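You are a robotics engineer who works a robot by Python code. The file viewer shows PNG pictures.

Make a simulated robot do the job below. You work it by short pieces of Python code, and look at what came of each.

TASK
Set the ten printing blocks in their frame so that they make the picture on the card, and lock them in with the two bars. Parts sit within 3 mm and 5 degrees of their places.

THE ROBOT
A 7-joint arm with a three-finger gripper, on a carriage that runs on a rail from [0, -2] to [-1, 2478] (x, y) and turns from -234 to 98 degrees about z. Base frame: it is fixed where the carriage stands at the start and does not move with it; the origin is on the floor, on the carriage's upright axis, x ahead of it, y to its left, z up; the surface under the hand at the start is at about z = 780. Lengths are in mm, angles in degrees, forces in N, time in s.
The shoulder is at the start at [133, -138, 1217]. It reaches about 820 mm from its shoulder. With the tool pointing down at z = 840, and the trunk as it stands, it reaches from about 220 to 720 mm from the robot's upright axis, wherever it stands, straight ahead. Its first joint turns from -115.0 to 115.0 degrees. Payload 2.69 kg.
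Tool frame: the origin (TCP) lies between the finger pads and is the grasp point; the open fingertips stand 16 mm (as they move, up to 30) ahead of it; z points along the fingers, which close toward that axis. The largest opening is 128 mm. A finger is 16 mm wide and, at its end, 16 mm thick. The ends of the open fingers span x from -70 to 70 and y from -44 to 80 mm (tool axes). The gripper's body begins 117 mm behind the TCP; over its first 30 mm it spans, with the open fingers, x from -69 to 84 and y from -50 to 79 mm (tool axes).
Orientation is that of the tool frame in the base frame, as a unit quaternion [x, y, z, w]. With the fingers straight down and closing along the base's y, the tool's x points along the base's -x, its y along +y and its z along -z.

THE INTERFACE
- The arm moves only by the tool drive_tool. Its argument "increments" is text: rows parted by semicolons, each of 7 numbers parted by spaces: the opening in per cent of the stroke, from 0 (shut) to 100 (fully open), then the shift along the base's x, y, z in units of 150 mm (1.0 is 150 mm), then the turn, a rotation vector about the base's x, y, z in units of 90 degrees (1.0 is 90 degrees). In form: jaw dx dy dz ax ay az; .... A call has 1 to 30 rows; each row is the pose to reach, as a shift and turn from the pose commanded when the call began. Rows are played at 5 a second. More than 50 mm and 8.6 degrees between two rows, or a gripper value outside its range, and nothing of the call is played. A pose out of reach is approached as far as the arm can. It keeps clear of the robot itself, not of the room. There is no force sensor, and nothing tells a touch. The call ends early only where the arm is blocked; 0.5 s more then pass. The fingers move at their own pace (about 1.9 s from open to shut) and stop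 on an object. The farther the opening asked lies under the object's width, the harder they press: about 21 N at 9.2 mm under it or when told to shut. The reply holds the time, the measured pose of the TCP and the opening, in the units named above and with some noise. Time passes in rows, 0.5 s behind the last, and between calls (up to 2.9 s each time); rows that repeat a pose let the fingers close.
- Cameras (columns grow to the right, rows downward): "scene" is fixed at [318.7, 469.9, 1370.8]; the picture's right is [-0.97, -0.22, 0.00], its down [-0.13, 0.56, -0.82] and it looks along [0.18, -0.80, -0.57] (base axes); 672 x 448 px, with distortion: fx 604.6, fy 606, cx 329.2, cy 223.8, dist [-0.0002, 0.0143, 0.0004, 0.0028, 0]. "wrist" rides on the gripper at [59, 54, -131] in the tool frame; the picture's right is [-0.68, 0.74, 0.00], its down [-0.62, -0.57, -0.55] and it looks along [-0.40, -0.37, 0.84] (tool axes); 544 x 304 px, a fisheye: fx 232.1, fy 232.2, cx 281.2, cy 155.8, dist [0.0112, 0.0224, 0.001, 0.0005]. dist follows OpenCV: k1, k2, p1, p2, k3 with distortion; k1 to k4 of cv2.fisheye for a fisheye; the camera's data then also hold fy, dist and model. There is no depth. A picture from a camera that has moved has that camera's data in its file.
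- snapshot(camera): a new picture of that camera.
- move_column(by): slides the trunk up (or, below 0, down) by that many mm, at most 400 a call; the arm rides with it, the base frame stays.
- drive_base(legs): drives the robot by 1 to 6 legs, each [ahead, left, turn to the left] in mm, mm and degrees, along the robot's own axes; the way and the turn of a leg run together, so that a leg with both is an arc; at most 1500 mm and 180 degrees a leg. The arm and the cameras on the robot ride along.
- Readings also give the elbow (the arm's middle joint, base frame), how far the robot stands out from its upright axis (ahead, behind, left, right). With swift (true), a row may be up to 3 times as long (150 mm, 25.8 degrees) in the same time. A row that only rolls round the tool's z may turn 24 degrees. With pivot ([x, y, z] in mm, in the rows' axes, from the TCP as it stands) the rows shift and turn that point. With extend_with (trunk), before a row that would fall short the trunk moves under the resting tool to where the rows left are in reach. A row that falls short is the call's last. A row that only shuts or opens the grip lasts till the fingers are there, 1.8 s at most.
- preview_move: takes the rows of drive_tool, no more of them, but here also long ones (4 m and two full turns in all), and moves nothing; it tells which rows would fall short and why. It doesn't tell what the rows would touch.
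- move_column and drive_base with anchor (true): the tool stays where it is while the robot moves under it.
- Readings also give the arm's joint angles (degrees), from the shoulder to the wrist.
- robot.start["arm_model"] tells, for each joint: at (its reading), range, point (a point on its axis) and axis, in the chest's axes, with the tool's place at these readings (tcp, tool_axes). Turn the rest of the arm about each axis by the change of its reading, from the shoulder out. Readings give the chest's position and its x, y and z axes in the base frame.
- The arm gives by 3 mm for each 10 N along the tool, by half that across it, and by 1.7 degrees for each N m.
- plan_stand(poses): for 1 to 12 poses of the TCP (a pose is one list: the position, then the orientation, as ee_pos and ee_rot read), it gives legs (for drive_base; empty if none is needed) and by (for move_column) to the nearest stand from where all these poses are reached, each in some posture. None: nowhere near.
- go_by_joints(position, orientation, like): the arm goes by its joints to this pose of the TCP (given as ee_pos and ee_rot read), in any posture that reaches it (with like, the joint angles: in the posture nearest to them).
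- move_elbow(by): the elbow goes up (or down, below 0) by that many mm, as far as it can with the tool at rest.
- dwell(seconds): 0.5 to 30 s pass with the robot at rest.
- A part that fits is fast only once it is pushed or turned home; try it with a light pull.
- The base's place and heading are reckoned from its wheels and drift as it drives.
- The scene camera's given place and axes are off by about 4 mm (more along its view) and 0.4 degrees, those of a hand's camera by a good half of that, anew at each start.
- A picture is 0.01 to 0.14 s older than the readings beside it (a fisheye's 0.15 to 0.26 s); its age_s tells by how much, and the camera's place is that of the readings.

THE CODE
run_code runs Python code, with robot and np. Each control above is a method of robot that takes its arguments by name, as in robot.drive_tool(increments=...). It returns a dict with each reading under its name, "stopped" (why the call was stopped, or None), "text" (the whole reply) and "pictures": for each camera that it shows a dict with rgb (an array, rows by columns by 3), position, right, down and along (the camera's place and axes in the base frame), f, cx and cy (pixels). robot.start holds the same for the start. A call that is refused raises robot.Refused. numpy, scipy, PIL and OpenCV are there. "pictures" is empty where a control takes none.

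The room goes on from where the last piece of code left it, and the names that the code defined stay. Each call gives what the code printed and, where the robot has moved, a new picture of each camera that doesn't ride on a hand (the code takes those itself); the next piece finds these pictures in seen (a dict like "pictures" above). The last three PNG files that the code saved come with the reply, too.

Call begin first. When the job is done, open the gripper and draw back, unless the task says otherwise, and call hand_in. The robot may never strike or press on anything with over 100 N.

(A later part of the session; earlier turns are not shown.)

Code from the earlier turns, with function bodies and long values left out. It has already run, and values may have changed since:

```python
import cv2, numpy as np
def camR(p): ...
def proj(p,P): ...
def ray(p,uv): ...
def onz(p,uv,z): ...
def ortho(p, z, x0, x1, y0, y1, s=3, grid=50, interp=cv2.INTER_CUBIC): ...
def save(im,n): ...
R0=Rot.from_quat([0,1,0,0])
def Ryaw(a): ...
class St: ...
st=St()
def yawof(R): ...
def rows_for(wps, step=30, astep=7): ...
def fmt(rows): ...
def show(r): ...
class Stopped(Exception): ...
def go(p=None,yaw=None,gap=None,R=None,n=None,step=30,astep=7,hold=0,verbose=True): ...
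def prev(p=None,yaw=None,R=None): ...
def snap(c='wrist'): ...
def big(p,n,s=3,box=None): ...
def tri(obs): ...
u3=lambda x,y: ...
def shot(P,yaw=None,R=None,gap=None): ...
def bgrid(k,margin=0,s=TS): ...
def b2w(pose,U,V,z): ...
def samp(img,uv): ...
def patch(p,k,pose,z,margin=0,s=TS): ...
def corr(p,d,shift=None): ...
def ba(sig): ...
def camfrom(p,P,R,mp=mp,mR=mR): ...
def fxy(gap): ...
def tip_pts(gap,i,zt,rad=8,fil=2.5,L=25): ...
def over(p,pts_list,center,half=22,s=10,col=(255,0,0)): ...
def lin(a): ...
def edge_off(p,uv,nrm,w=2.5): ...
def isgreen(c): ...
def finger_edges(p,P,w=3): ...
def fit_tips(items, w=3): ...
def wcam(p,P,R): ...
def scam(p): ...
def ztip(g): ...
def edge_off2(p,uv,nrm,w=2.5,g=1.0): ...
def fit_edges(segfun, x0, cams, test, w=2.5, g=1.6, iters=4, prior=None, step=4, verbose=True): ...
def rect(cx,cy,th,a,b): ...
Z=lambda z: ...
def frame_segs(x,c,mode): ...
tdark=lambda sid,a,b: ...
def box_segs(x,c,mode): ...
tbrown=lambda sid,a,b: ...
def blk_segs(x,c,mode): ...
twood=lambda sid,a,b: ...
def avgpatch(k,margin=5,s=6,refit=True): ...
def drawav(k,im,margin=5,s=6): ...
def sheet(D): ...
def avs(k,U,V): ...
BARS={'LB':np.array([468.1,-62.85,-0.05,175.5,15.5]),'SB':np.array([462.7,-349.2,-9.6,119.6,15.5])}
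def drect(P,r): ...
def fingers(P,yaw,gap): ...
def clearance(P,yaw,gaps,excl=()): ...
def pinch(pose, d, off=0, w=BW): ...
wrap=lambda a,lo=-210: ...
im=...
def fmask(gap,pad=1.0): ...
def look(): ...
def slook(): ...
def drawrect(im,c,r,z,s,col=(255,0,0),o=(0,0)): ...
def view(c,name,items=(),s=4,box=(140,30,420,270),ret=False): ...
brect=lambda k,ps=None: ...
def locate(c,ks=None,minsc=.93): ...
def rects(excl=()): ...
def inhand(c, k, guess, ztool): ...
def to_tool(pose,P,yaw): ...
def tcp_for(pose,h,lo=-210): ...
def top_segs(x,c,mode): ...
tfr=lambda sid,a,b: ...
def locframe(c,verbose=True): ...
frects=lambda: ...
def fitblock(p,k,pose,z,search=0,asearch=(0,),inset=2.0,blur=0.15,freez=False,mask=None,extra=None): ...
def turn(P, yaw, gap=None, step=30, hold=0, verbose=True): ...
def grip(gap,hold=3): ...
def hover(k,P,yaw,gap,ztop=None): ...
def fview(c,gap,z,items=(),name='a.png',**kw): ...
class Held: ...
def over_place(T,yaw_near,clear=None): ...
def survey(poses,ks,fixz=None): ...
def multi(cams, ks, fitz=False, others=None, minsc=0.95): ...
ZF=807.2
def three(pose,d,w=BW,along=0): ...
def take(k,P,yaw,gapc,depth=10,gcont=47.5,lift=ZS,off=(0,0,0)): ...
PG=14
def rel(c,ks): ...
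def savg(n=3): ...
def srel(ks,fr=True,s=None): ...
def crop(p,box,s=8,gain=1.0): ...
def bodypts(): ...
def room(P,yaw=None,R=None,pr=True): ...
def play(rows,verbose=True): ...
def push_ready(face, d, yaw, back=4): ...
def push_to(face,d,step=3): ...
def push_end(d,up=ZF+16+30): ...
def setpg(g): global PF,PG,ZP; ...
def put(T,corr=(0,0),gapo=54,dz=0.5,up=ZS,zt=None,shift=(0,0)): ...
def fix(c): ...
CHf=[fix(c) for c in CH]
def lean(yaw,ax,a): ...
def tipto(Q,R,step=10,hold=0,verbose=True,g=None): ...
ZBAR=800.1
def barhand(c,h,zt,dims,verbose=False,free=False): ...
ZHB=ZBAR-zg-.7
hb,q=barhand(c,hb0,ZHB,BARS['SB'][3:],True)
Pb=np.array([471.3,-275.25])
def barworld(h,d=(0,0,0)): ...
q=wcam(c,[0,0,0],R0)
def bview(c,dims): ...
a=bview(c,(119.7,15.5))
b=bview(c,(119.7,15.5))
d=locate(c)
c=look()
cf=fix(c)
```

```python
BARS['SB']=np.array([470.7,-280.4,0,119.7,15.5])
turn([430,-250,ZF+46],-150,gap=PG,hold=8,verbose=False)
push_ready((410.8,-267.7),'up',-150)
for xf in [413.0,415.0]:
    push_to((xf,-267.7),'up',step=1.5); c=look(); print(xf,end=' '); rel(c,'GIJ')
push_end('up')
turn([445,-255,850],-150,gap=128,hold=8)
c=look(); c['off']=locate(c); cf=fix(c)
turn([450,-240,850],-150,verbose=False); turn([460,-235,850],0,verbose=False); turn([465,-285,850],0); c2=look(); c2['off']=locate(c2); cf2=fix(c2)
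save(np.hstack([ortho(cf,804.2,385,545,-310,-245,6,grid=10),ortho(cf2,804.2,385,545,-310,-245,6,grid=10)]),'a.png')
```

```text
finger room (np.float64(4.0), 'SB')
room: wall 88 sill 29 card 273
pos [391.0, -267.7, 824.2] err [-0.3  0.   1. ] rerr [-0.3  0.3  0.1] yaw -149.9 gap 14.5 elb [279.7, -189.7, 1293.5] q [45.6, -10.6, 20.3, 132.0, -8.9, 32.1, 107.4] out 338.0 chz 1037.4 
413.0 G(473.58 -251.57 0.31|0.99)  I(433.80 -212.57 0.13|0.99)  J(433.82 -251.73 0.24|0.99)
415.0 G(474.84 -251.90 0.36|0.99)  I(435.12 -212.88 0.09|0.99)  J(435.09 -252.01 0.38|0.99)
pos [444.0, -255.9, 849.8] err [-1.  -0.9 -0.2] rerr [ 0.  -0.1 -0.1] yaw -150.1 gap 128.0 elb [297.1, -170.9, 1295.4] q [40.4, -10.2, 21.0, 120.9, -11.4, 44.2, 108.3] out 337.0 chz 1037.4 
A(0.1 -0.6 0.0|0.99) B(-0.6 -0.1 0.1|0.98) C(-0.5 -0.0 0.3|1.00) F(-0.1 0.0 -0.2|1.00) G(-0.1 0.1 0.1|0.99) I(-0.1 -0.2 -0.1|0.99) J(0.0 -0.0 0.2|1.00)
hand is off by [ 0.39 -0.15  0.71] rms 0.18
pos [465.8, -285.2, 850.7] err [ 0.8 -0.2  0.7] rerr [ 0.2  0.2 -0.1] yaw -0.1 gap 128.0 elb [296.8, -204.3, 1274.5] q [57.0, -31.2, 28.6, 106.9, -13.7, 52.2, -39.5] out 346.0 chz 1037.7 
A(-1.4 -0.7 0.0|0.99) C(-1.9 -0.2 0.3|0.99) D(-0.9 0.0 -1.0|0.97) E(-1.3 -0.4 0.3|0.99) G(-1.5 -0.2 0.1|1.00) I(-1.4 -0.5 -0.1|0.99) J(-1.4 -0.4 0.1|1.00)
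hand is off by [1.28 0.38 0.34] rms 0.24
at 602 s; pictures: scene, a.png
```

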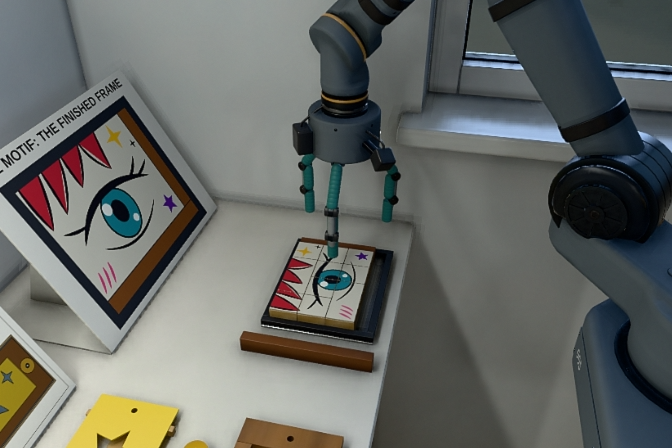

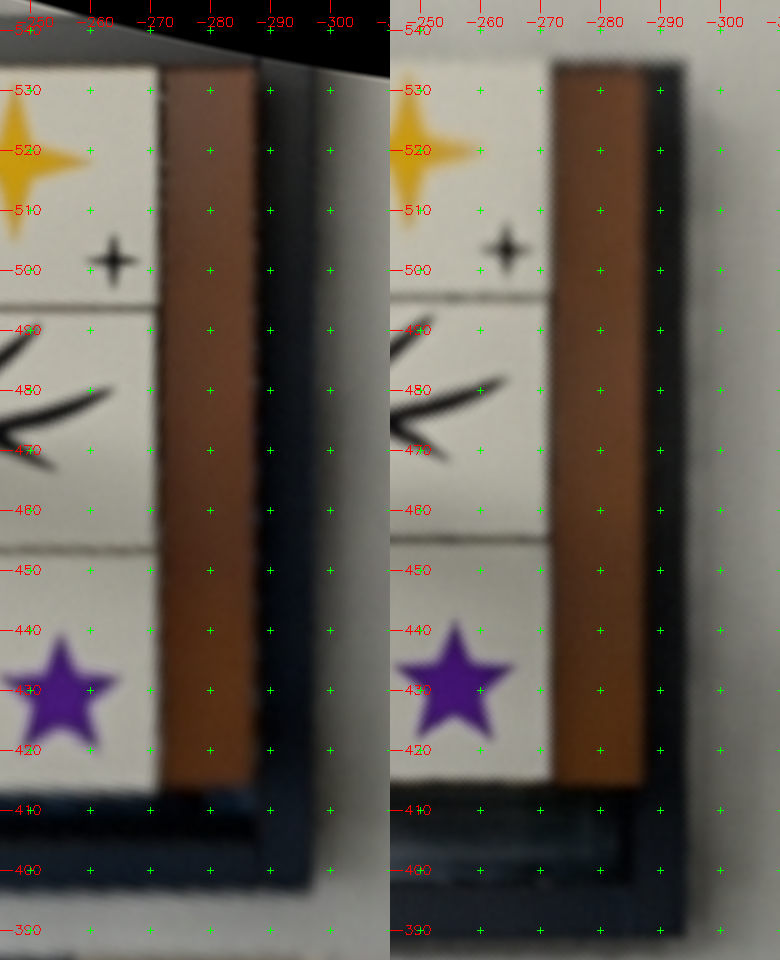

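```python
BARS['SB']=np.array([474.0,-279.8,0,119.7,15.5])
P=np.array([468.05,-62.85+5.2]); print(clearance(P,-60,(25,36),('LB',)))
turn([465,-230,855],0,verbose=False); turn([468,-120,850],-60,gap=36,verbose=False); turn([*P,850],-60,hold=3,verbose=False)
zg=ZBAR-4.5+29.0
turn([*P,836],-60,step=5,hold=2); c=look(); d=locate(c)
x=fit_edges(lambda x,cc,m: box_segs(np.r_[x,175.4,15.4,800.2,779.5],cc,m),BARS['LB'][:3],[c],tbrown,g=1.2,step=1.5); print(x, x-BARS['LB'][:3])
fview(c,36,ZBAR,[(tuple(BARS['LB']),ZBAR)],s=4,box=(130,20,430,220))
```

```text
(np.float64(20.8), 'D')
pos [468.1, -58.6, 836.8] err [ 0.1 -1.   0.8] rerr [-0.2  0.1 -0.3] yaw -60.3 gap 36.1 elb [317.4, -71.3, 1298.1] q [33.1, -38.7, 19.0, 129.6, -9.7, 36.6, 56.8] out 218.0 chz 1037.5 
G(-0.7 1.1 -0.3|0.94)
n 140 mad 0.15 {('t', 0): 10, ('b', 1): 73, ('t', 2): 10, ('t', 3): 47}
[467.49181739 -62.71287699  -0.00867849] [-0.55818261  0.13712301 -0.00867849]
at 608 s; pictures: scene, a.png
```

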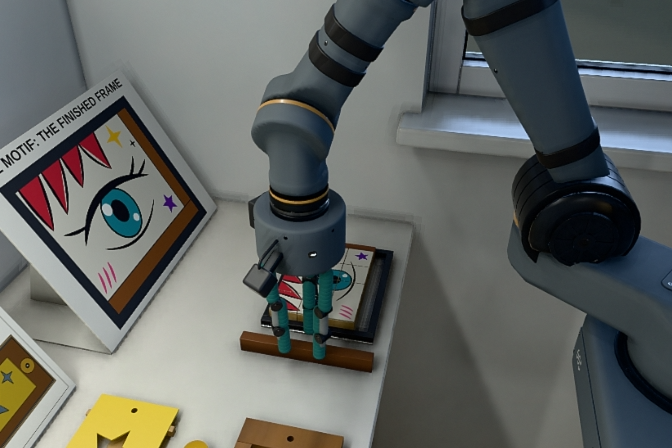

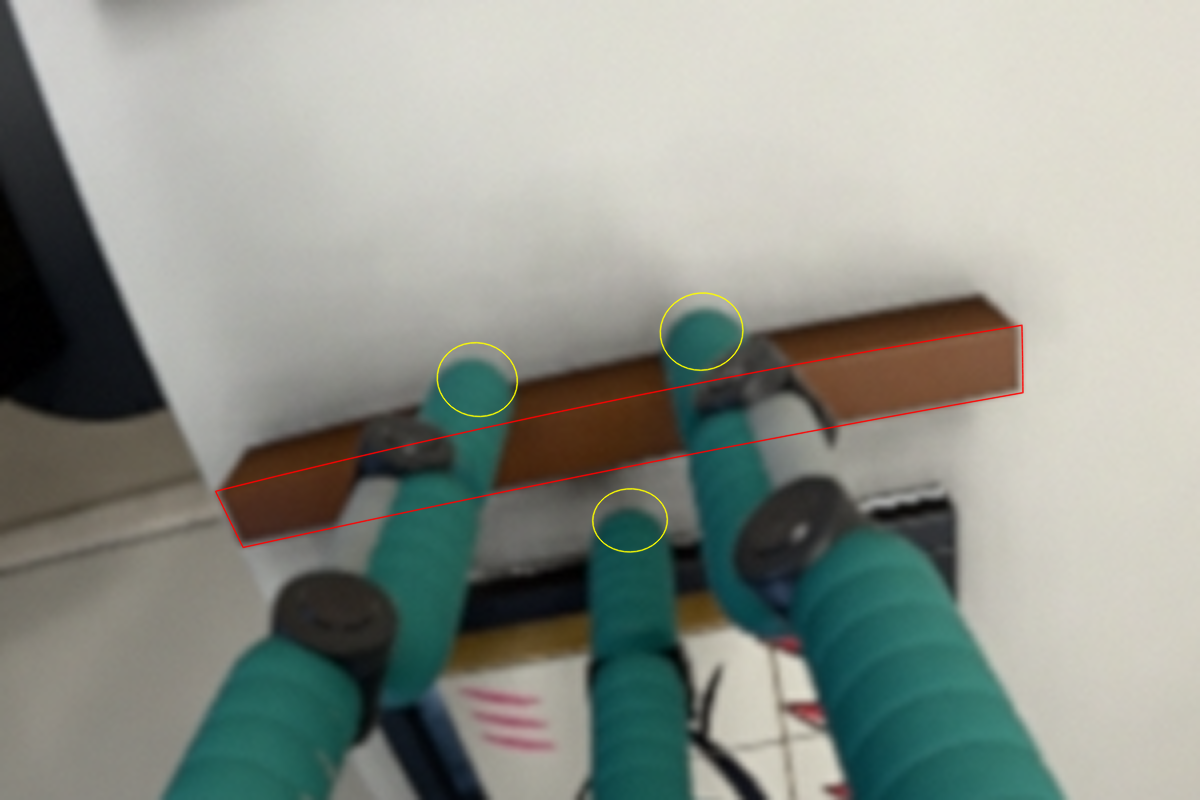

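```python
turn([P[0]-.4,P[1],823.7],-60,step=4,hold=2)
grip(19,hold=3)
LD=(175.4,15.4); ZHB=ZBAR-823.7-.7
c=look(); hb0=to_tool(BARS['LB'][:3],st.p,st.yaw); hb,q=barhand(c,hb0,ZHB,LD,True); print(hb0,hb)
def bview(c,dims):
    q=wcam(c,[0,0,0],R0); return view(q,'',[((*hb,*dims),ZHB),((*hb,*dims),ZHB-20.6)],s=6,box=(160,70,410,185),ret=True)
a=bview(c,LD)
turn(st.p+[0,0,4.5],-60,step=2,hold=5)
c=look(); hb1,q=barhand(c,hb,ZHB,LD,True); print(hb1); b=bview(c,LD)
save(np.vstack([a,b]),'a.png')
```

```text
pos [468.2, -57.7, 824.6] err [ 0.5 -0.1  0.9] rerr [-0.2  0.1 -0.3] yaw -60.3 gap 36.1 elb [327.8, -73.3, 1293.4] q [33.2, -38.8, 21.1, 130.6, -8.8, 32.9, 57.8] out 219.0 chz 1037.5 
pos [468.1, -57.7, 824.6] err [ 0.4 -0.1  0.9] rerr [-0.2  0.1 -0.3] yaw -60.3 gap 25.2 elb [327.8, -73.3, 1293.4] q [33.2, -38.8, 21.1, 130.6, -8.8, 32.9, 57.8] out 219.0 chz 1037.5 
n 149 mad 0.07 {('t', 0): 10, ('b', 1): 74, ('t', 2): 10, ('t', 3): 52}
[ 4.7033321  -2.25358984 60.        ] [ 5.12294432 -2.46300372 59.92883124]
pos [469.0, -59.1, 828.4] err [ 1.3 -1.5  0.2] rerr [-0.2  0.1 -0.3] yaw -60.3 gap 25.2 elb [323.3, -72.1, 1296.7] q [33.1, -38.7, 20.2, 130.2, -9.1, 34.3, 57.4] out 219.0 chz 1037.5 
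n 150 mad 0.06 {('t', 0): 10, ('b', 1): 75, ('t', 2): 10, ('t', 3): 52}
[ 5.09603202 -2.45843497 59.93528837]
at 613 s; pictures: scene, a.png
```

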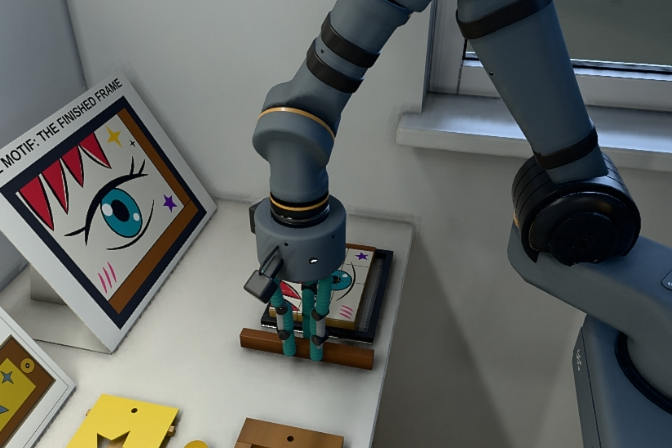

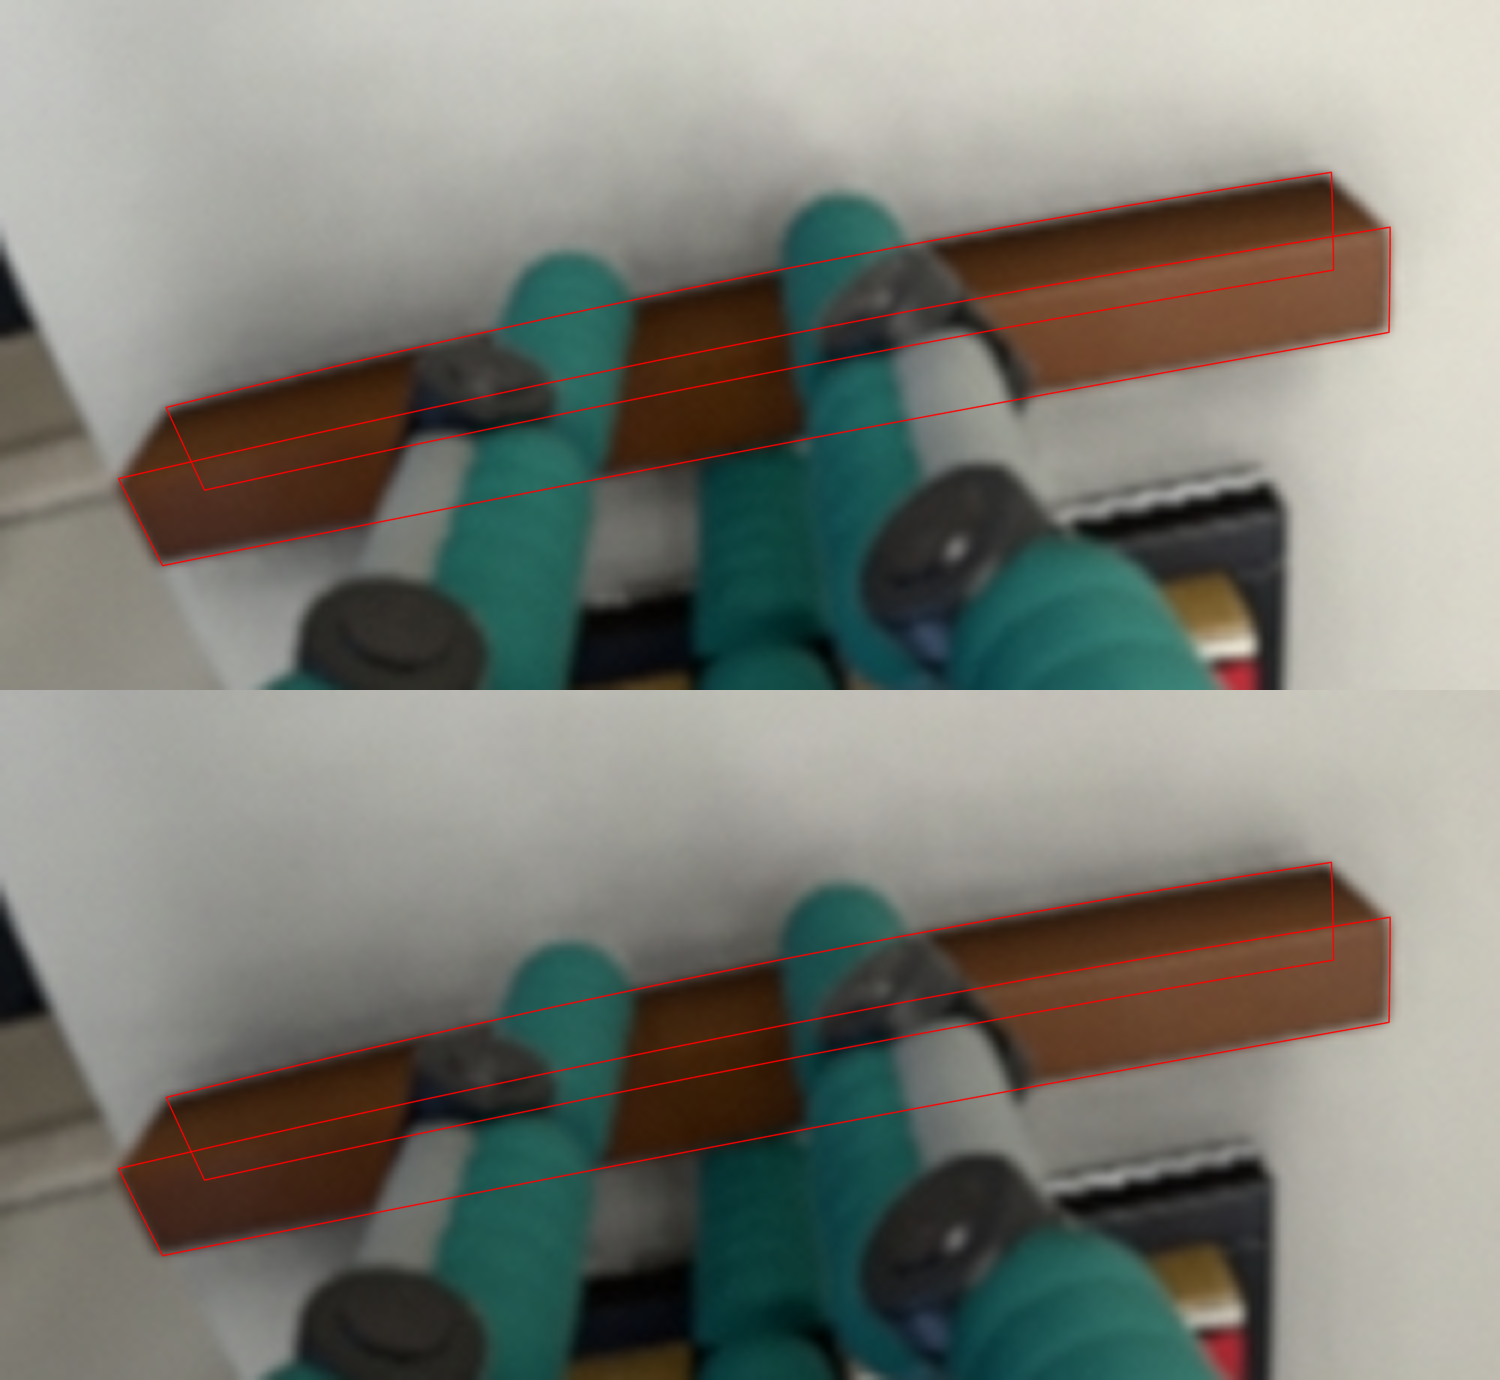

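```python
turn([*st.p[:2],862],-60,step=8,verbose=False)
Pb=np.array([400.0,-201.5]); room([*Pb,836],30)
play(rows_for([([*Pb,862],Ryaw(30),None,22)]),verbose=False); st.yaw=30
turn([*Pb,854],30,step=3,hold=3)
c=look(); d=locate(c); hbg=np.array([5.3*.866+.42*.5,-5.3*.5+.42*.866,60]); print('bar at',barworld(hbg,d)); locframe(c)
im=view(c,'',frects(),s=6,box=(160,60,410,200),ret=True)
save(np.vstack([im,bview(c,LD)]),'a.png')
```

```text
room: wall 154 sill 96 card 299
pos [400.8, -201.6, 854.6] err [ 0.8 -0.1  0.6] rerr [ 0.   0.  -0.3] yaw 29.7 gap 25.2 elb [242.4, -163.3, 1305.3] q [59.8, -45.4, 14.7, 130.3, -10.5, 40.7, -54.6] out 271.0 chz 1037.5 
C(-1.4 -0.5 0.2|0.95)
Traceback (most recent call last):
  File "code85", line 6, in <module>
    c=look(); d=locate(c); hbg=np.array([5.3*.866+.42*.5,-5.3*.5+.42*.866,60]); print('bar at',barworld(hbg,d)); locframe(c)
                                                                                               ~~~~~~~~^^^^^^^
  File "code78", line 8, in barworld
    return np.array([st.p[0]+d[0]+cs*h[0]-sn*h[1],st.p[1]+d[1]+sn*h[0]+cs*h[1],h[2]+st.yaw])
                             ~^^^
TypeError: 'NoneType' object is not subscriptable
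at 621 s; pictures: scene
```

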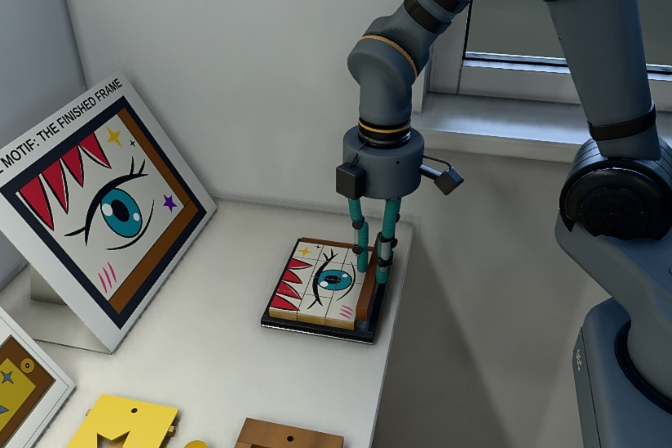

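```python
hbg=np.array([5.3*.866+.42*.5,-5.3*.5+.42*.866,60]); print('bar at',barworld(hbg)); locframe(c)
im=view(c,'',frects(),s=6,box=(160,60,410,260),ret=True)
save(np.vstack([im,bview(c,LD)]),'a.png')
save(view(savg(),'',frects(),s=8,box=(310,220,410,350),ret=True),'b.png')
```

```text
bar at [ 405.29988873 -201.08007656   90.        ]
n 160 mad 0.09 {('ot', 1): 63, ('ot', 3): 25, ('it', 2): 69}
frame seen at [ 464.77 -202.09   -0.  ] diff [-0.48 -1.19 -0.  ]
at 621 s; pictures: a.png, b.png
```

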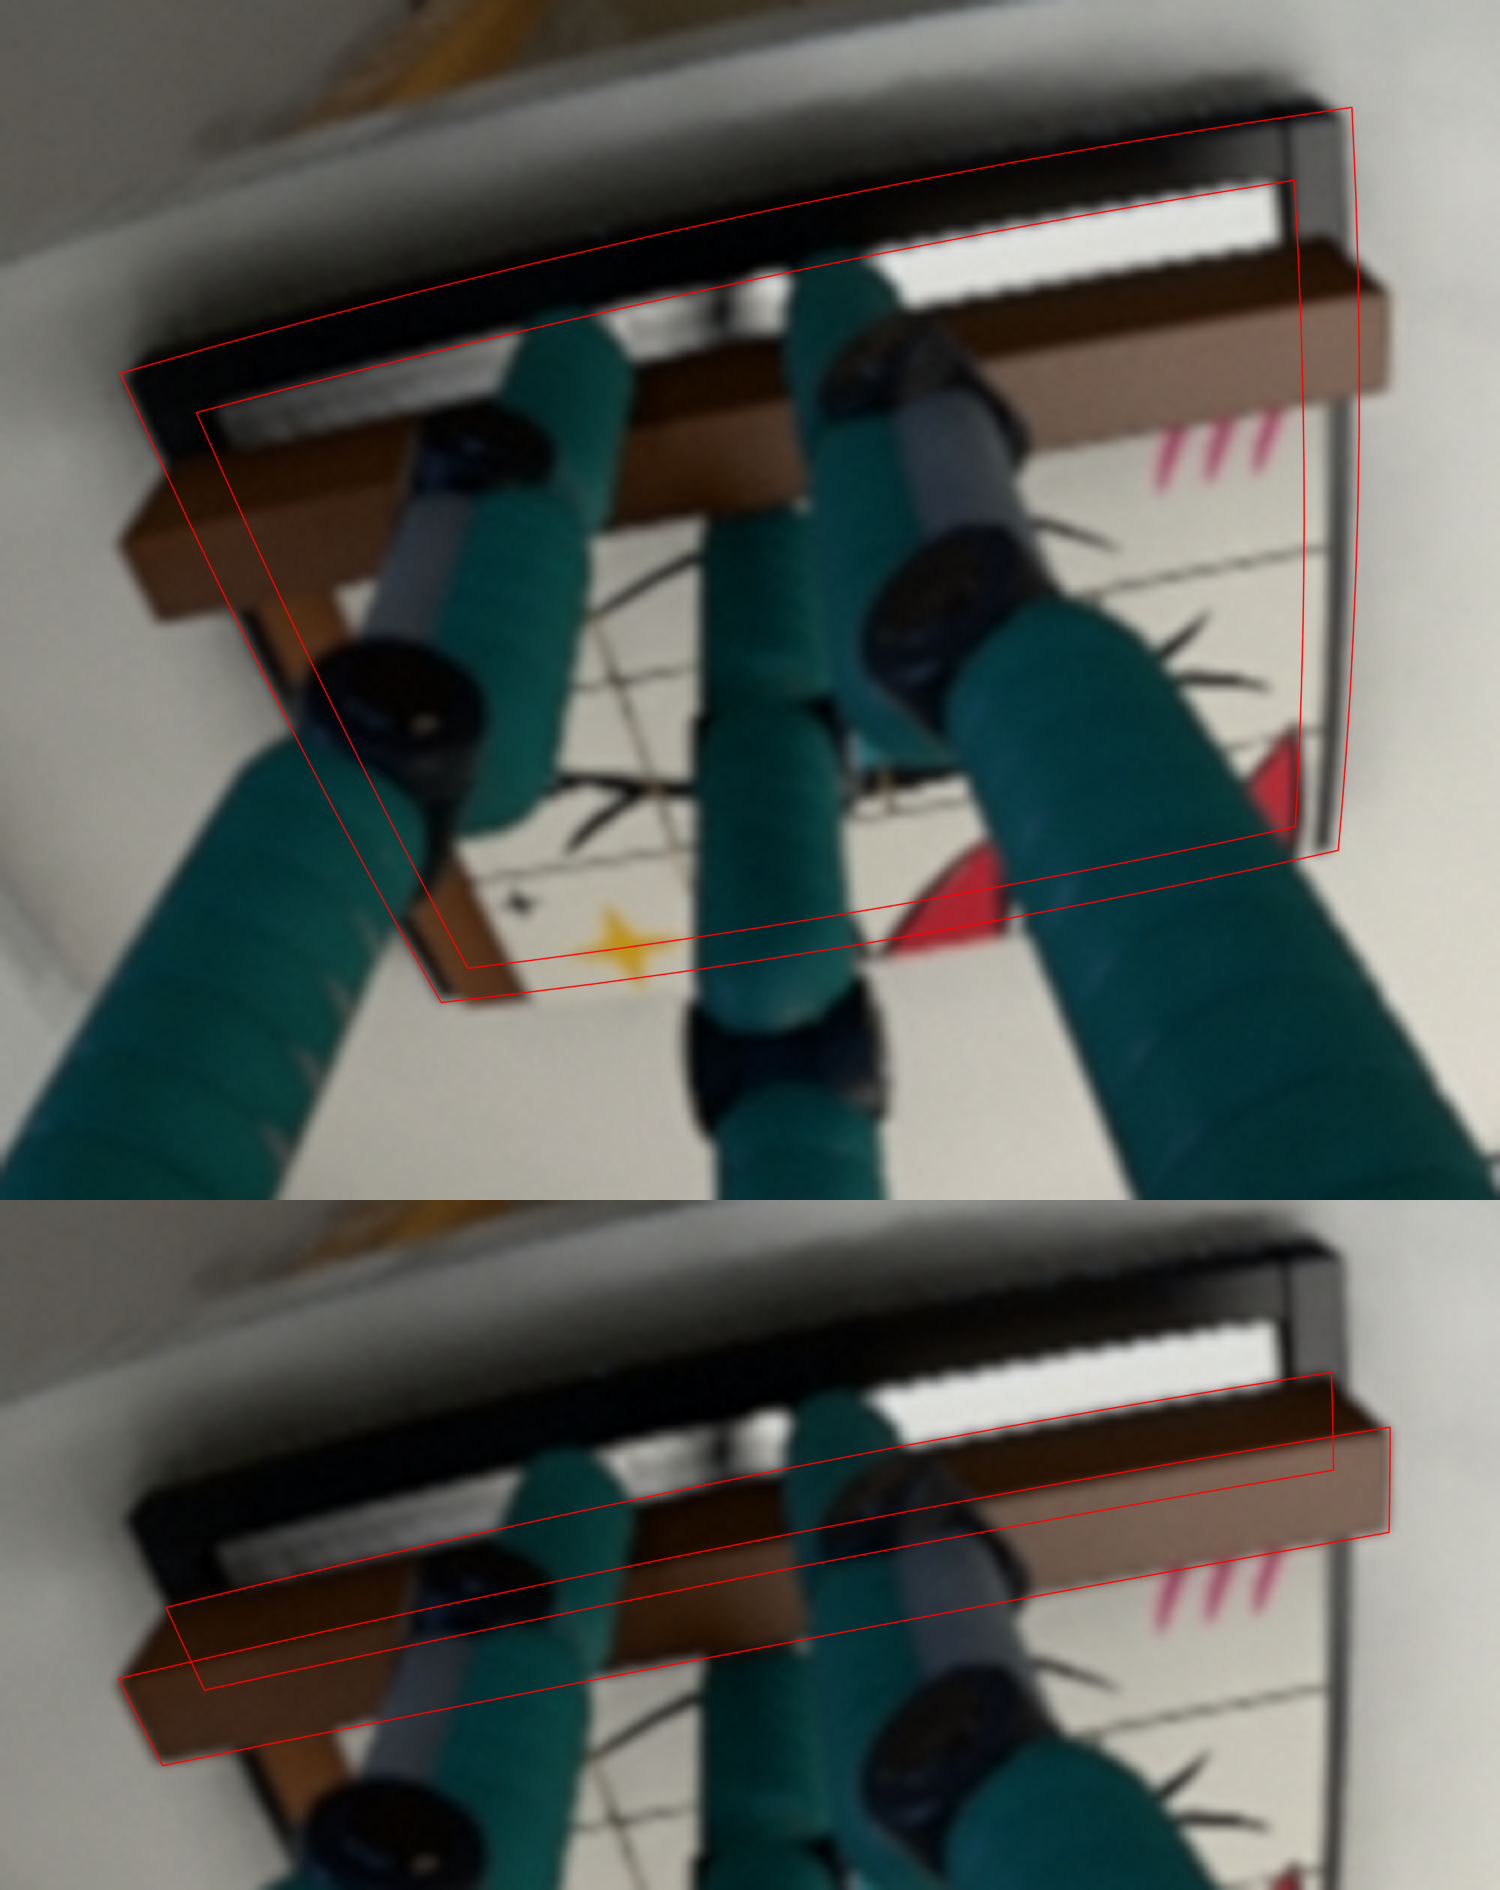

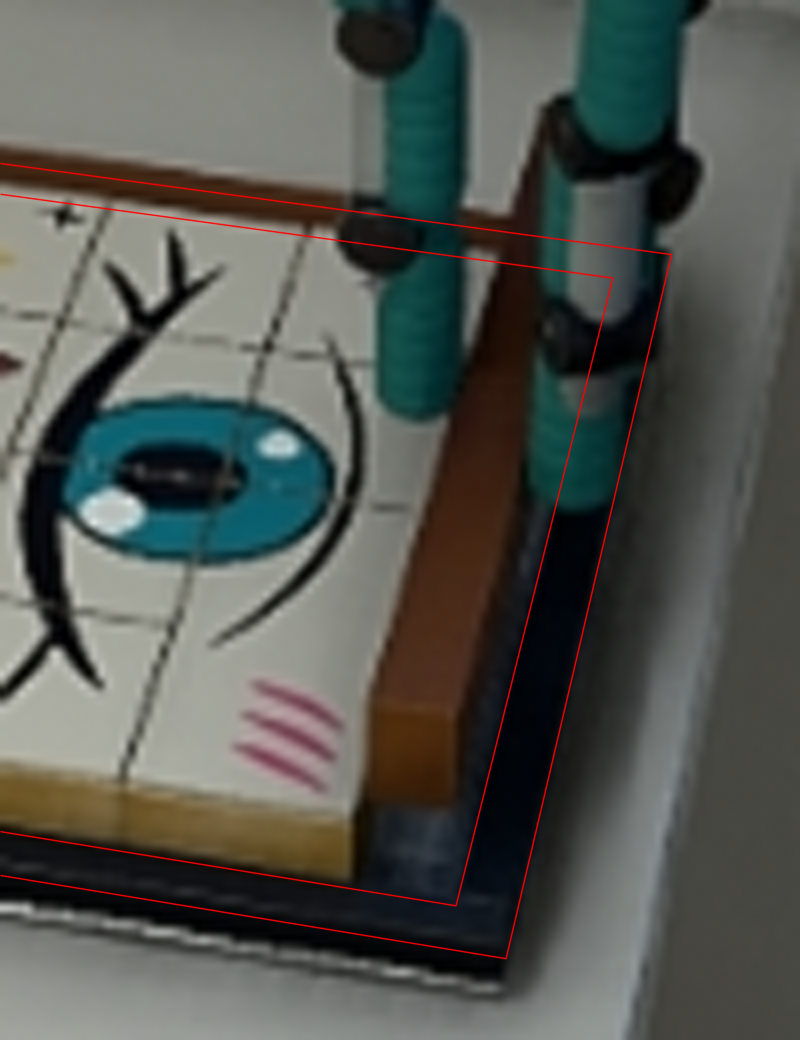

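```python
def chan(c,pr=True):
    out={}
    def cross(A,B,n,w=3.0,N=12,g=1.5):
        # mean edge position along n (mm) on the rim's plane, for points between A and B
        ts=np.linspace(-w,w,31); Pp=np.linspace(A,B,N)[:,None,:]+np.array(n)[None,None,:]*ts[None,:,None]
        pr_=((samp(c['rgb'],proj(c,Pp))/255.)**g).mean(-1).mean(0)
        gr=np.abs(np.gradient(pr_)); j=gr.argmax(); lo,hi=max(0,j-7),min(31,j+8); return (gr[lo:hi]**2*ts[lo:hi]).sum()/(gr[lo:hi]**2).sum()
    z=791.4; xa,xb=389,396
    yl=-102+cross([xa,-102,z],[xb,-102,z],[0,1,0]); yr=-299.8+cross([xa,-299.8,z],[xb,-299.8,z],[0,1,0])
    x1=396.7+cross([396.7,-118,z],[396.7,-150,z],[1,0,0],w=2.2); x2=396.7+cross([396.7,-255,z],[396.7,-278,z],[1,0,0],w=2.2)
    b=barworld(hbg)
    print('outer edges y %.2f %.2f mid %.2f width %.2f | inner wall x %.2f (left) %.2f (right) | bar %.2f %.2f | gap to wall %.2f, off the middle %.2f'%(yl,yr,(yl+yr)/2,yl-yr,x1,x2,b[0],b[1],b[0]-7.7-(x1+x2)/2,b[1]-(yl+yr)/2))
chan(c)
for i in (4,5):
    try: chan(CHf[i])
    except Exception as e: print(e)
save(ortho(c,791.4,378,420,-310,-92,7,grid=10),'a.png')
```

```text
outer edges y -103.19 -299.81 mid -201.50 width 196.62 | inner wall x 396.52 (left) 396.59 (right) | bar 405.30 -201.08 | gap to wall 1.04, off the middle 0.42
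code87:8: RuntimeWarning: invalid value encountered in scalar divide
  gr=np.abs(np.gradient(pr_)); j=gr.argmax(); lo,hi=max(0,j-7),min(31,j+8); return (gr[lo:hi]**2*ts[lo:hi]).sum()/(gr[lo:hi]**2).sum()
outer edges y nan -299.09 mid nan width nan | inner wall x nan (left) 396.99 (right) | bar 405.30 -201.08 | gap to wall nan, off the middle nan
outer edges y -102.00 nan mid nan width nan | inner wall x 396.77 (left) nan (right) | bar 405.30 -201.08 | gap to wall nan, off the middle nan
at 621 s; pictures: a.png
```

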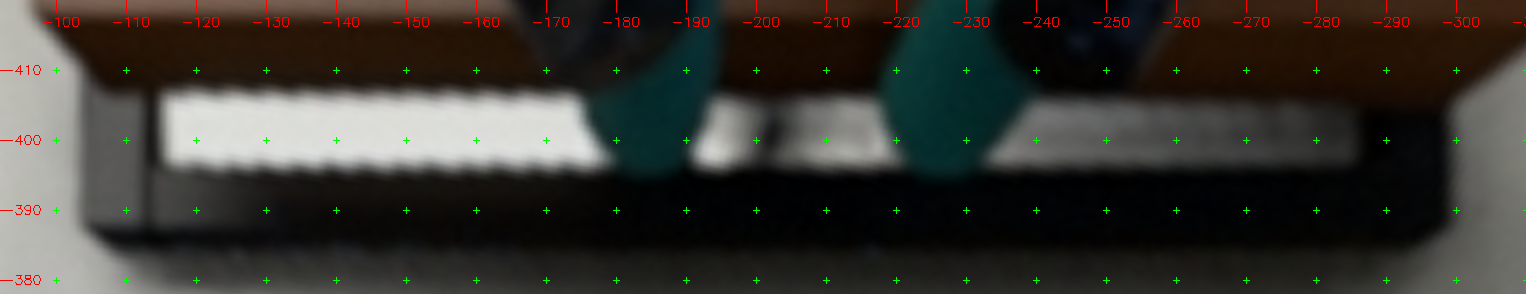

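```python
turn([400.0,-201.8,843],30,step=2,hold=2); c=look(); chan(c); a=bview(c,LD)
turn([*st.p[:2],837.5],30,step=1.5,hold=2); c=look(); chan(c); b=bview(c,LD)
save(np.vstack([a,b]),'a.png')
save(view(savg(),'',[],s=8,box=(310,220,410,350),ret=True),'b.png')
```

```text
pos [399.6, -201.5, 844.1] err [-0.4  0.3  1.1] rerr [ 0.   0.  -0.3] yaw 29.7 gap 25.2 elb [251.0, -162.7, 1301.0] q [59.9, -45.5, 16.6, 131.1, -9.6, 37.5, -53.8] out 271.0 chz 1037.5 
outer edges y -102.85 -299.72 mid -201.29 width 196.87 | inner wall x 396.56 (left) 396.80 (right) | bar 405.30 -201.38 | gap to wall 0.92, off the middle -0.09
pos [400.9, -202.5, 838.5] err [ 0.9 -0.7  1. ] rerr [ 0.   0.  -0.3] yaw 29.7 gap 25.2 elb [252.7, -166.2, 1301.7] q [59.9, -45.5, 17.5, 131.5, -9.2, 36.0, -53.4] out 271.0 chz 1037.5 
outer edges y -102.99 -299.59 mid -201.29 width 196.60 | inner wall x 396.38 (left) 396.37 (right) | bar 405.30 -201.38 | gap to wall 1.22, off the middle -0.09
at 625 s; pictures: scene, a.png, b.png
```

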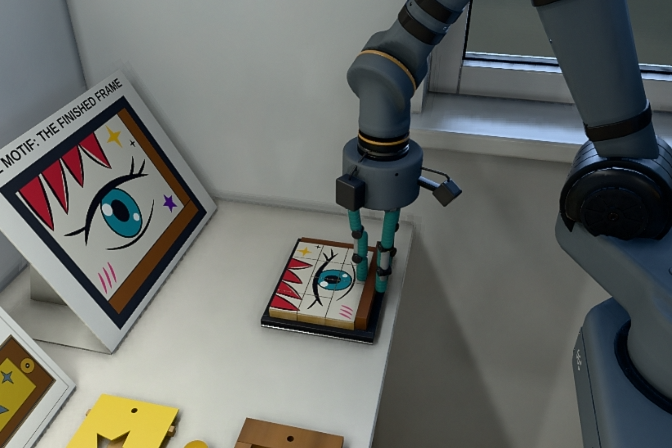

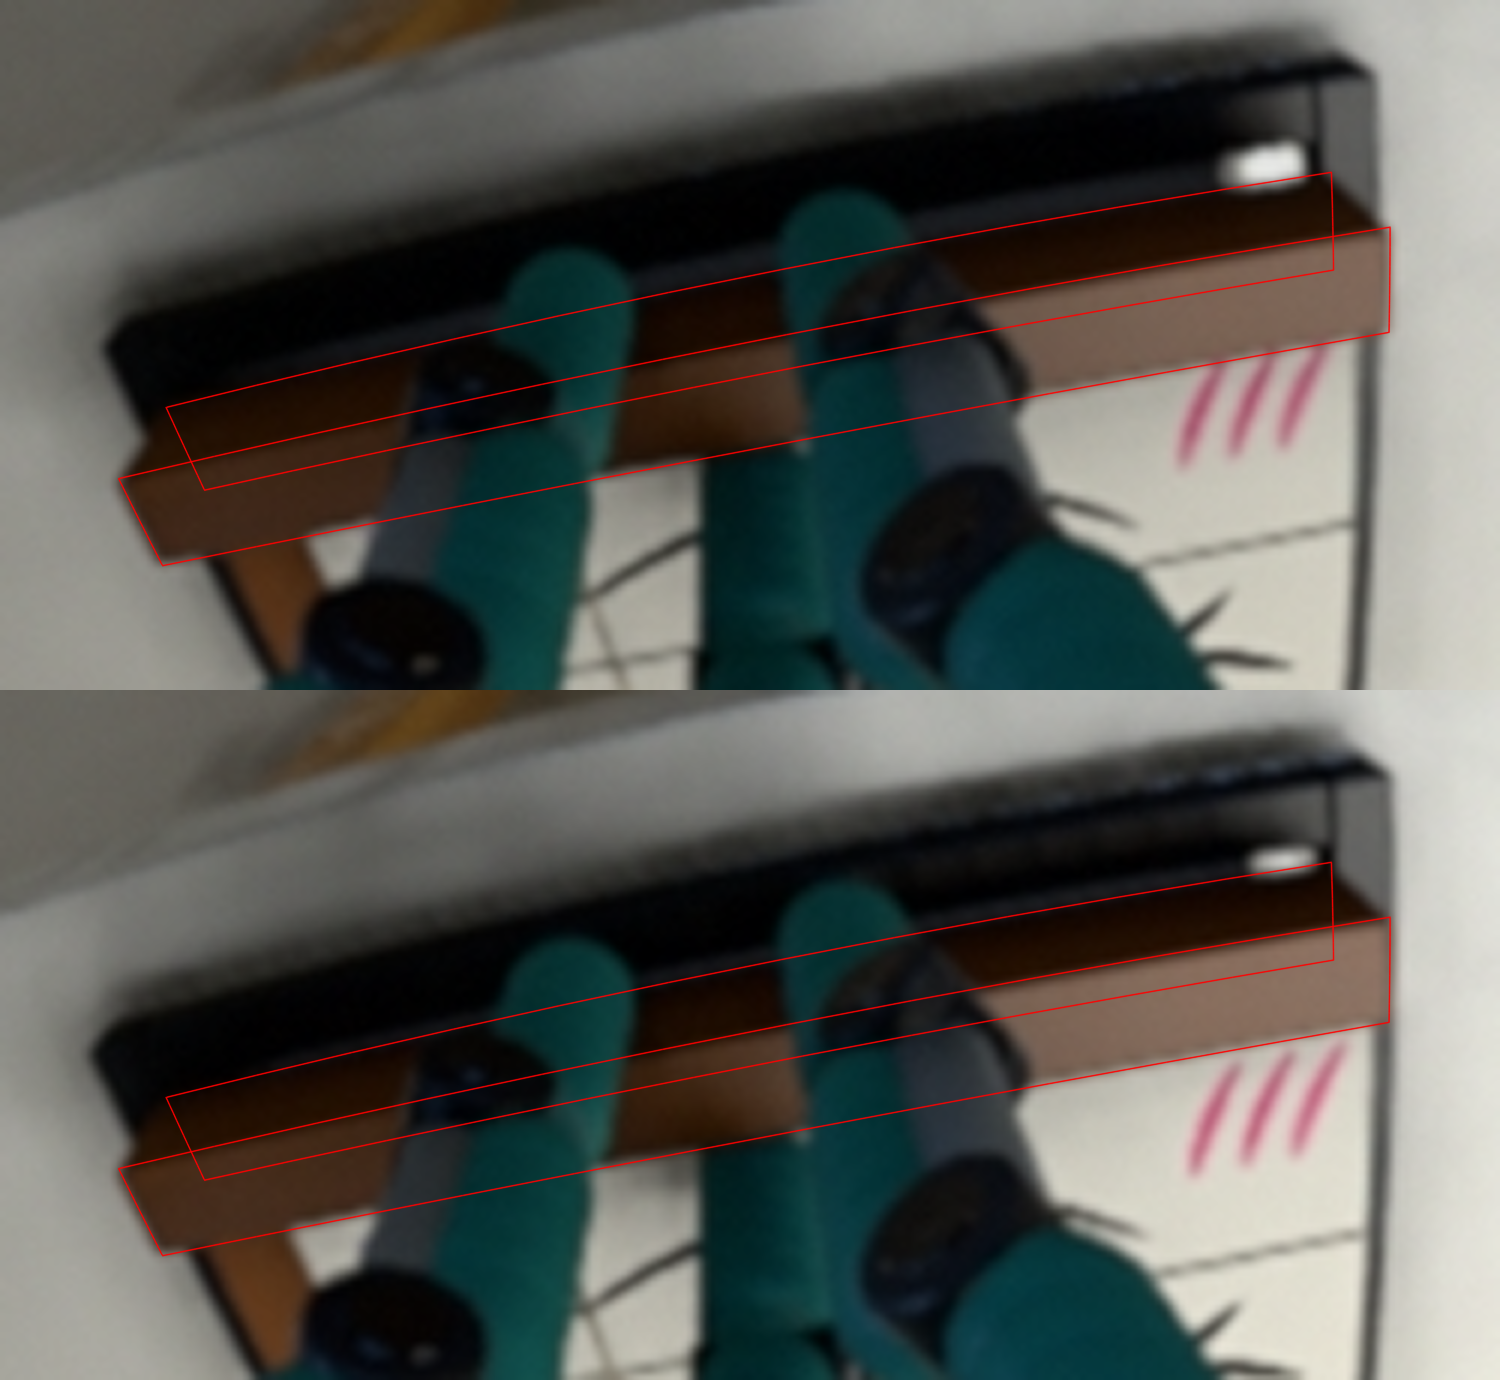

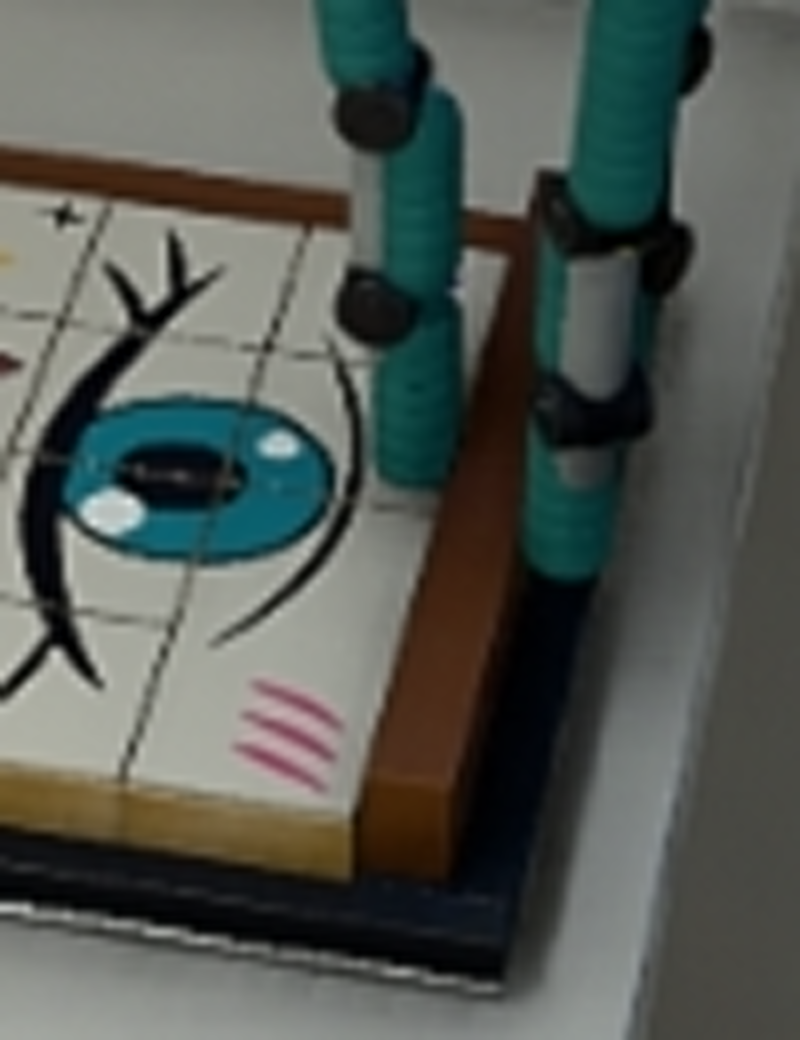

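```python
turn([*st.p[:2],835.6],30,step=1,hold=3); c=look(); chan(c); a=bview(c,LD)
grip(29,hold=4); c=look(); b=bview(c,LD)
save(np.vstack([a,b]),'a.png')
turn([*st.p[:2],860],30,step=6)
turn([480,-150,900],30,gap=128,hold=6)
s_=savg(); save(view(s_,'',[((405.5,-200.9,90,175.4,15.4),804.2)],s=8,box=(250,210,410,350),ret=True),'b.png')
```

```text
pos [400.5, -203.3, 837.7] err [ 0.5 -1.5  2.1] rerr [ 0.1 -0.1 -0.3] yaw 29.7 gap 25.2 elb [253.8, -164.1, 1297.6] q [60.0, -45.6, 17.8, 131.6, -9.0, 35.3, -53.3] out 271.0 chz 1037.5 
outer edges y -102.73 -299.07 mid -200.90 width 196.34 | inner wall x 396.07 (left) 396.05 (right) | bar 405.30 -201.38 | gap to wall 1.54, off the middle -0.48
pos [400.1, -203.3, 837.8] err [ 0.1 -1.5  2.2] rerr [-0.1 -0.3 -0.2] yaw 29.8 gap 28.3 elb [255.0, -164.5, 1298.5] q [60.1, -45.6, 17.7, 131.8, -8.9, 35.1, -53.2] out 271.0 chz 1037.5 
pos [399.7, -202.3, 859.5] err [-0.3 -0.5 -0.5] rerr [-0.1 -0.1 -0.2] yaw 29.8 gap 28.3 elb [238.7, -158.0, 1308.8] q [59.6, -45.0, 13.7, 130.0, -10.8, 41.9, -55.2] out 271.0 chz 1037.5 
pos [479.6, -148.9, 900.9] err [-0.4  1.1  0.9] rerr [-0.1 -0.3 -0.2] yaw 29.8 gap 127.5 elb [276.4, -132.0, 1301.6] q [51.2, -46.0, 17.3, 112.1, -15.7, 58.9, -50.7] out 231.0 chz 1037.9
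at 632 s; pictures: scene, a.png, b.png
```

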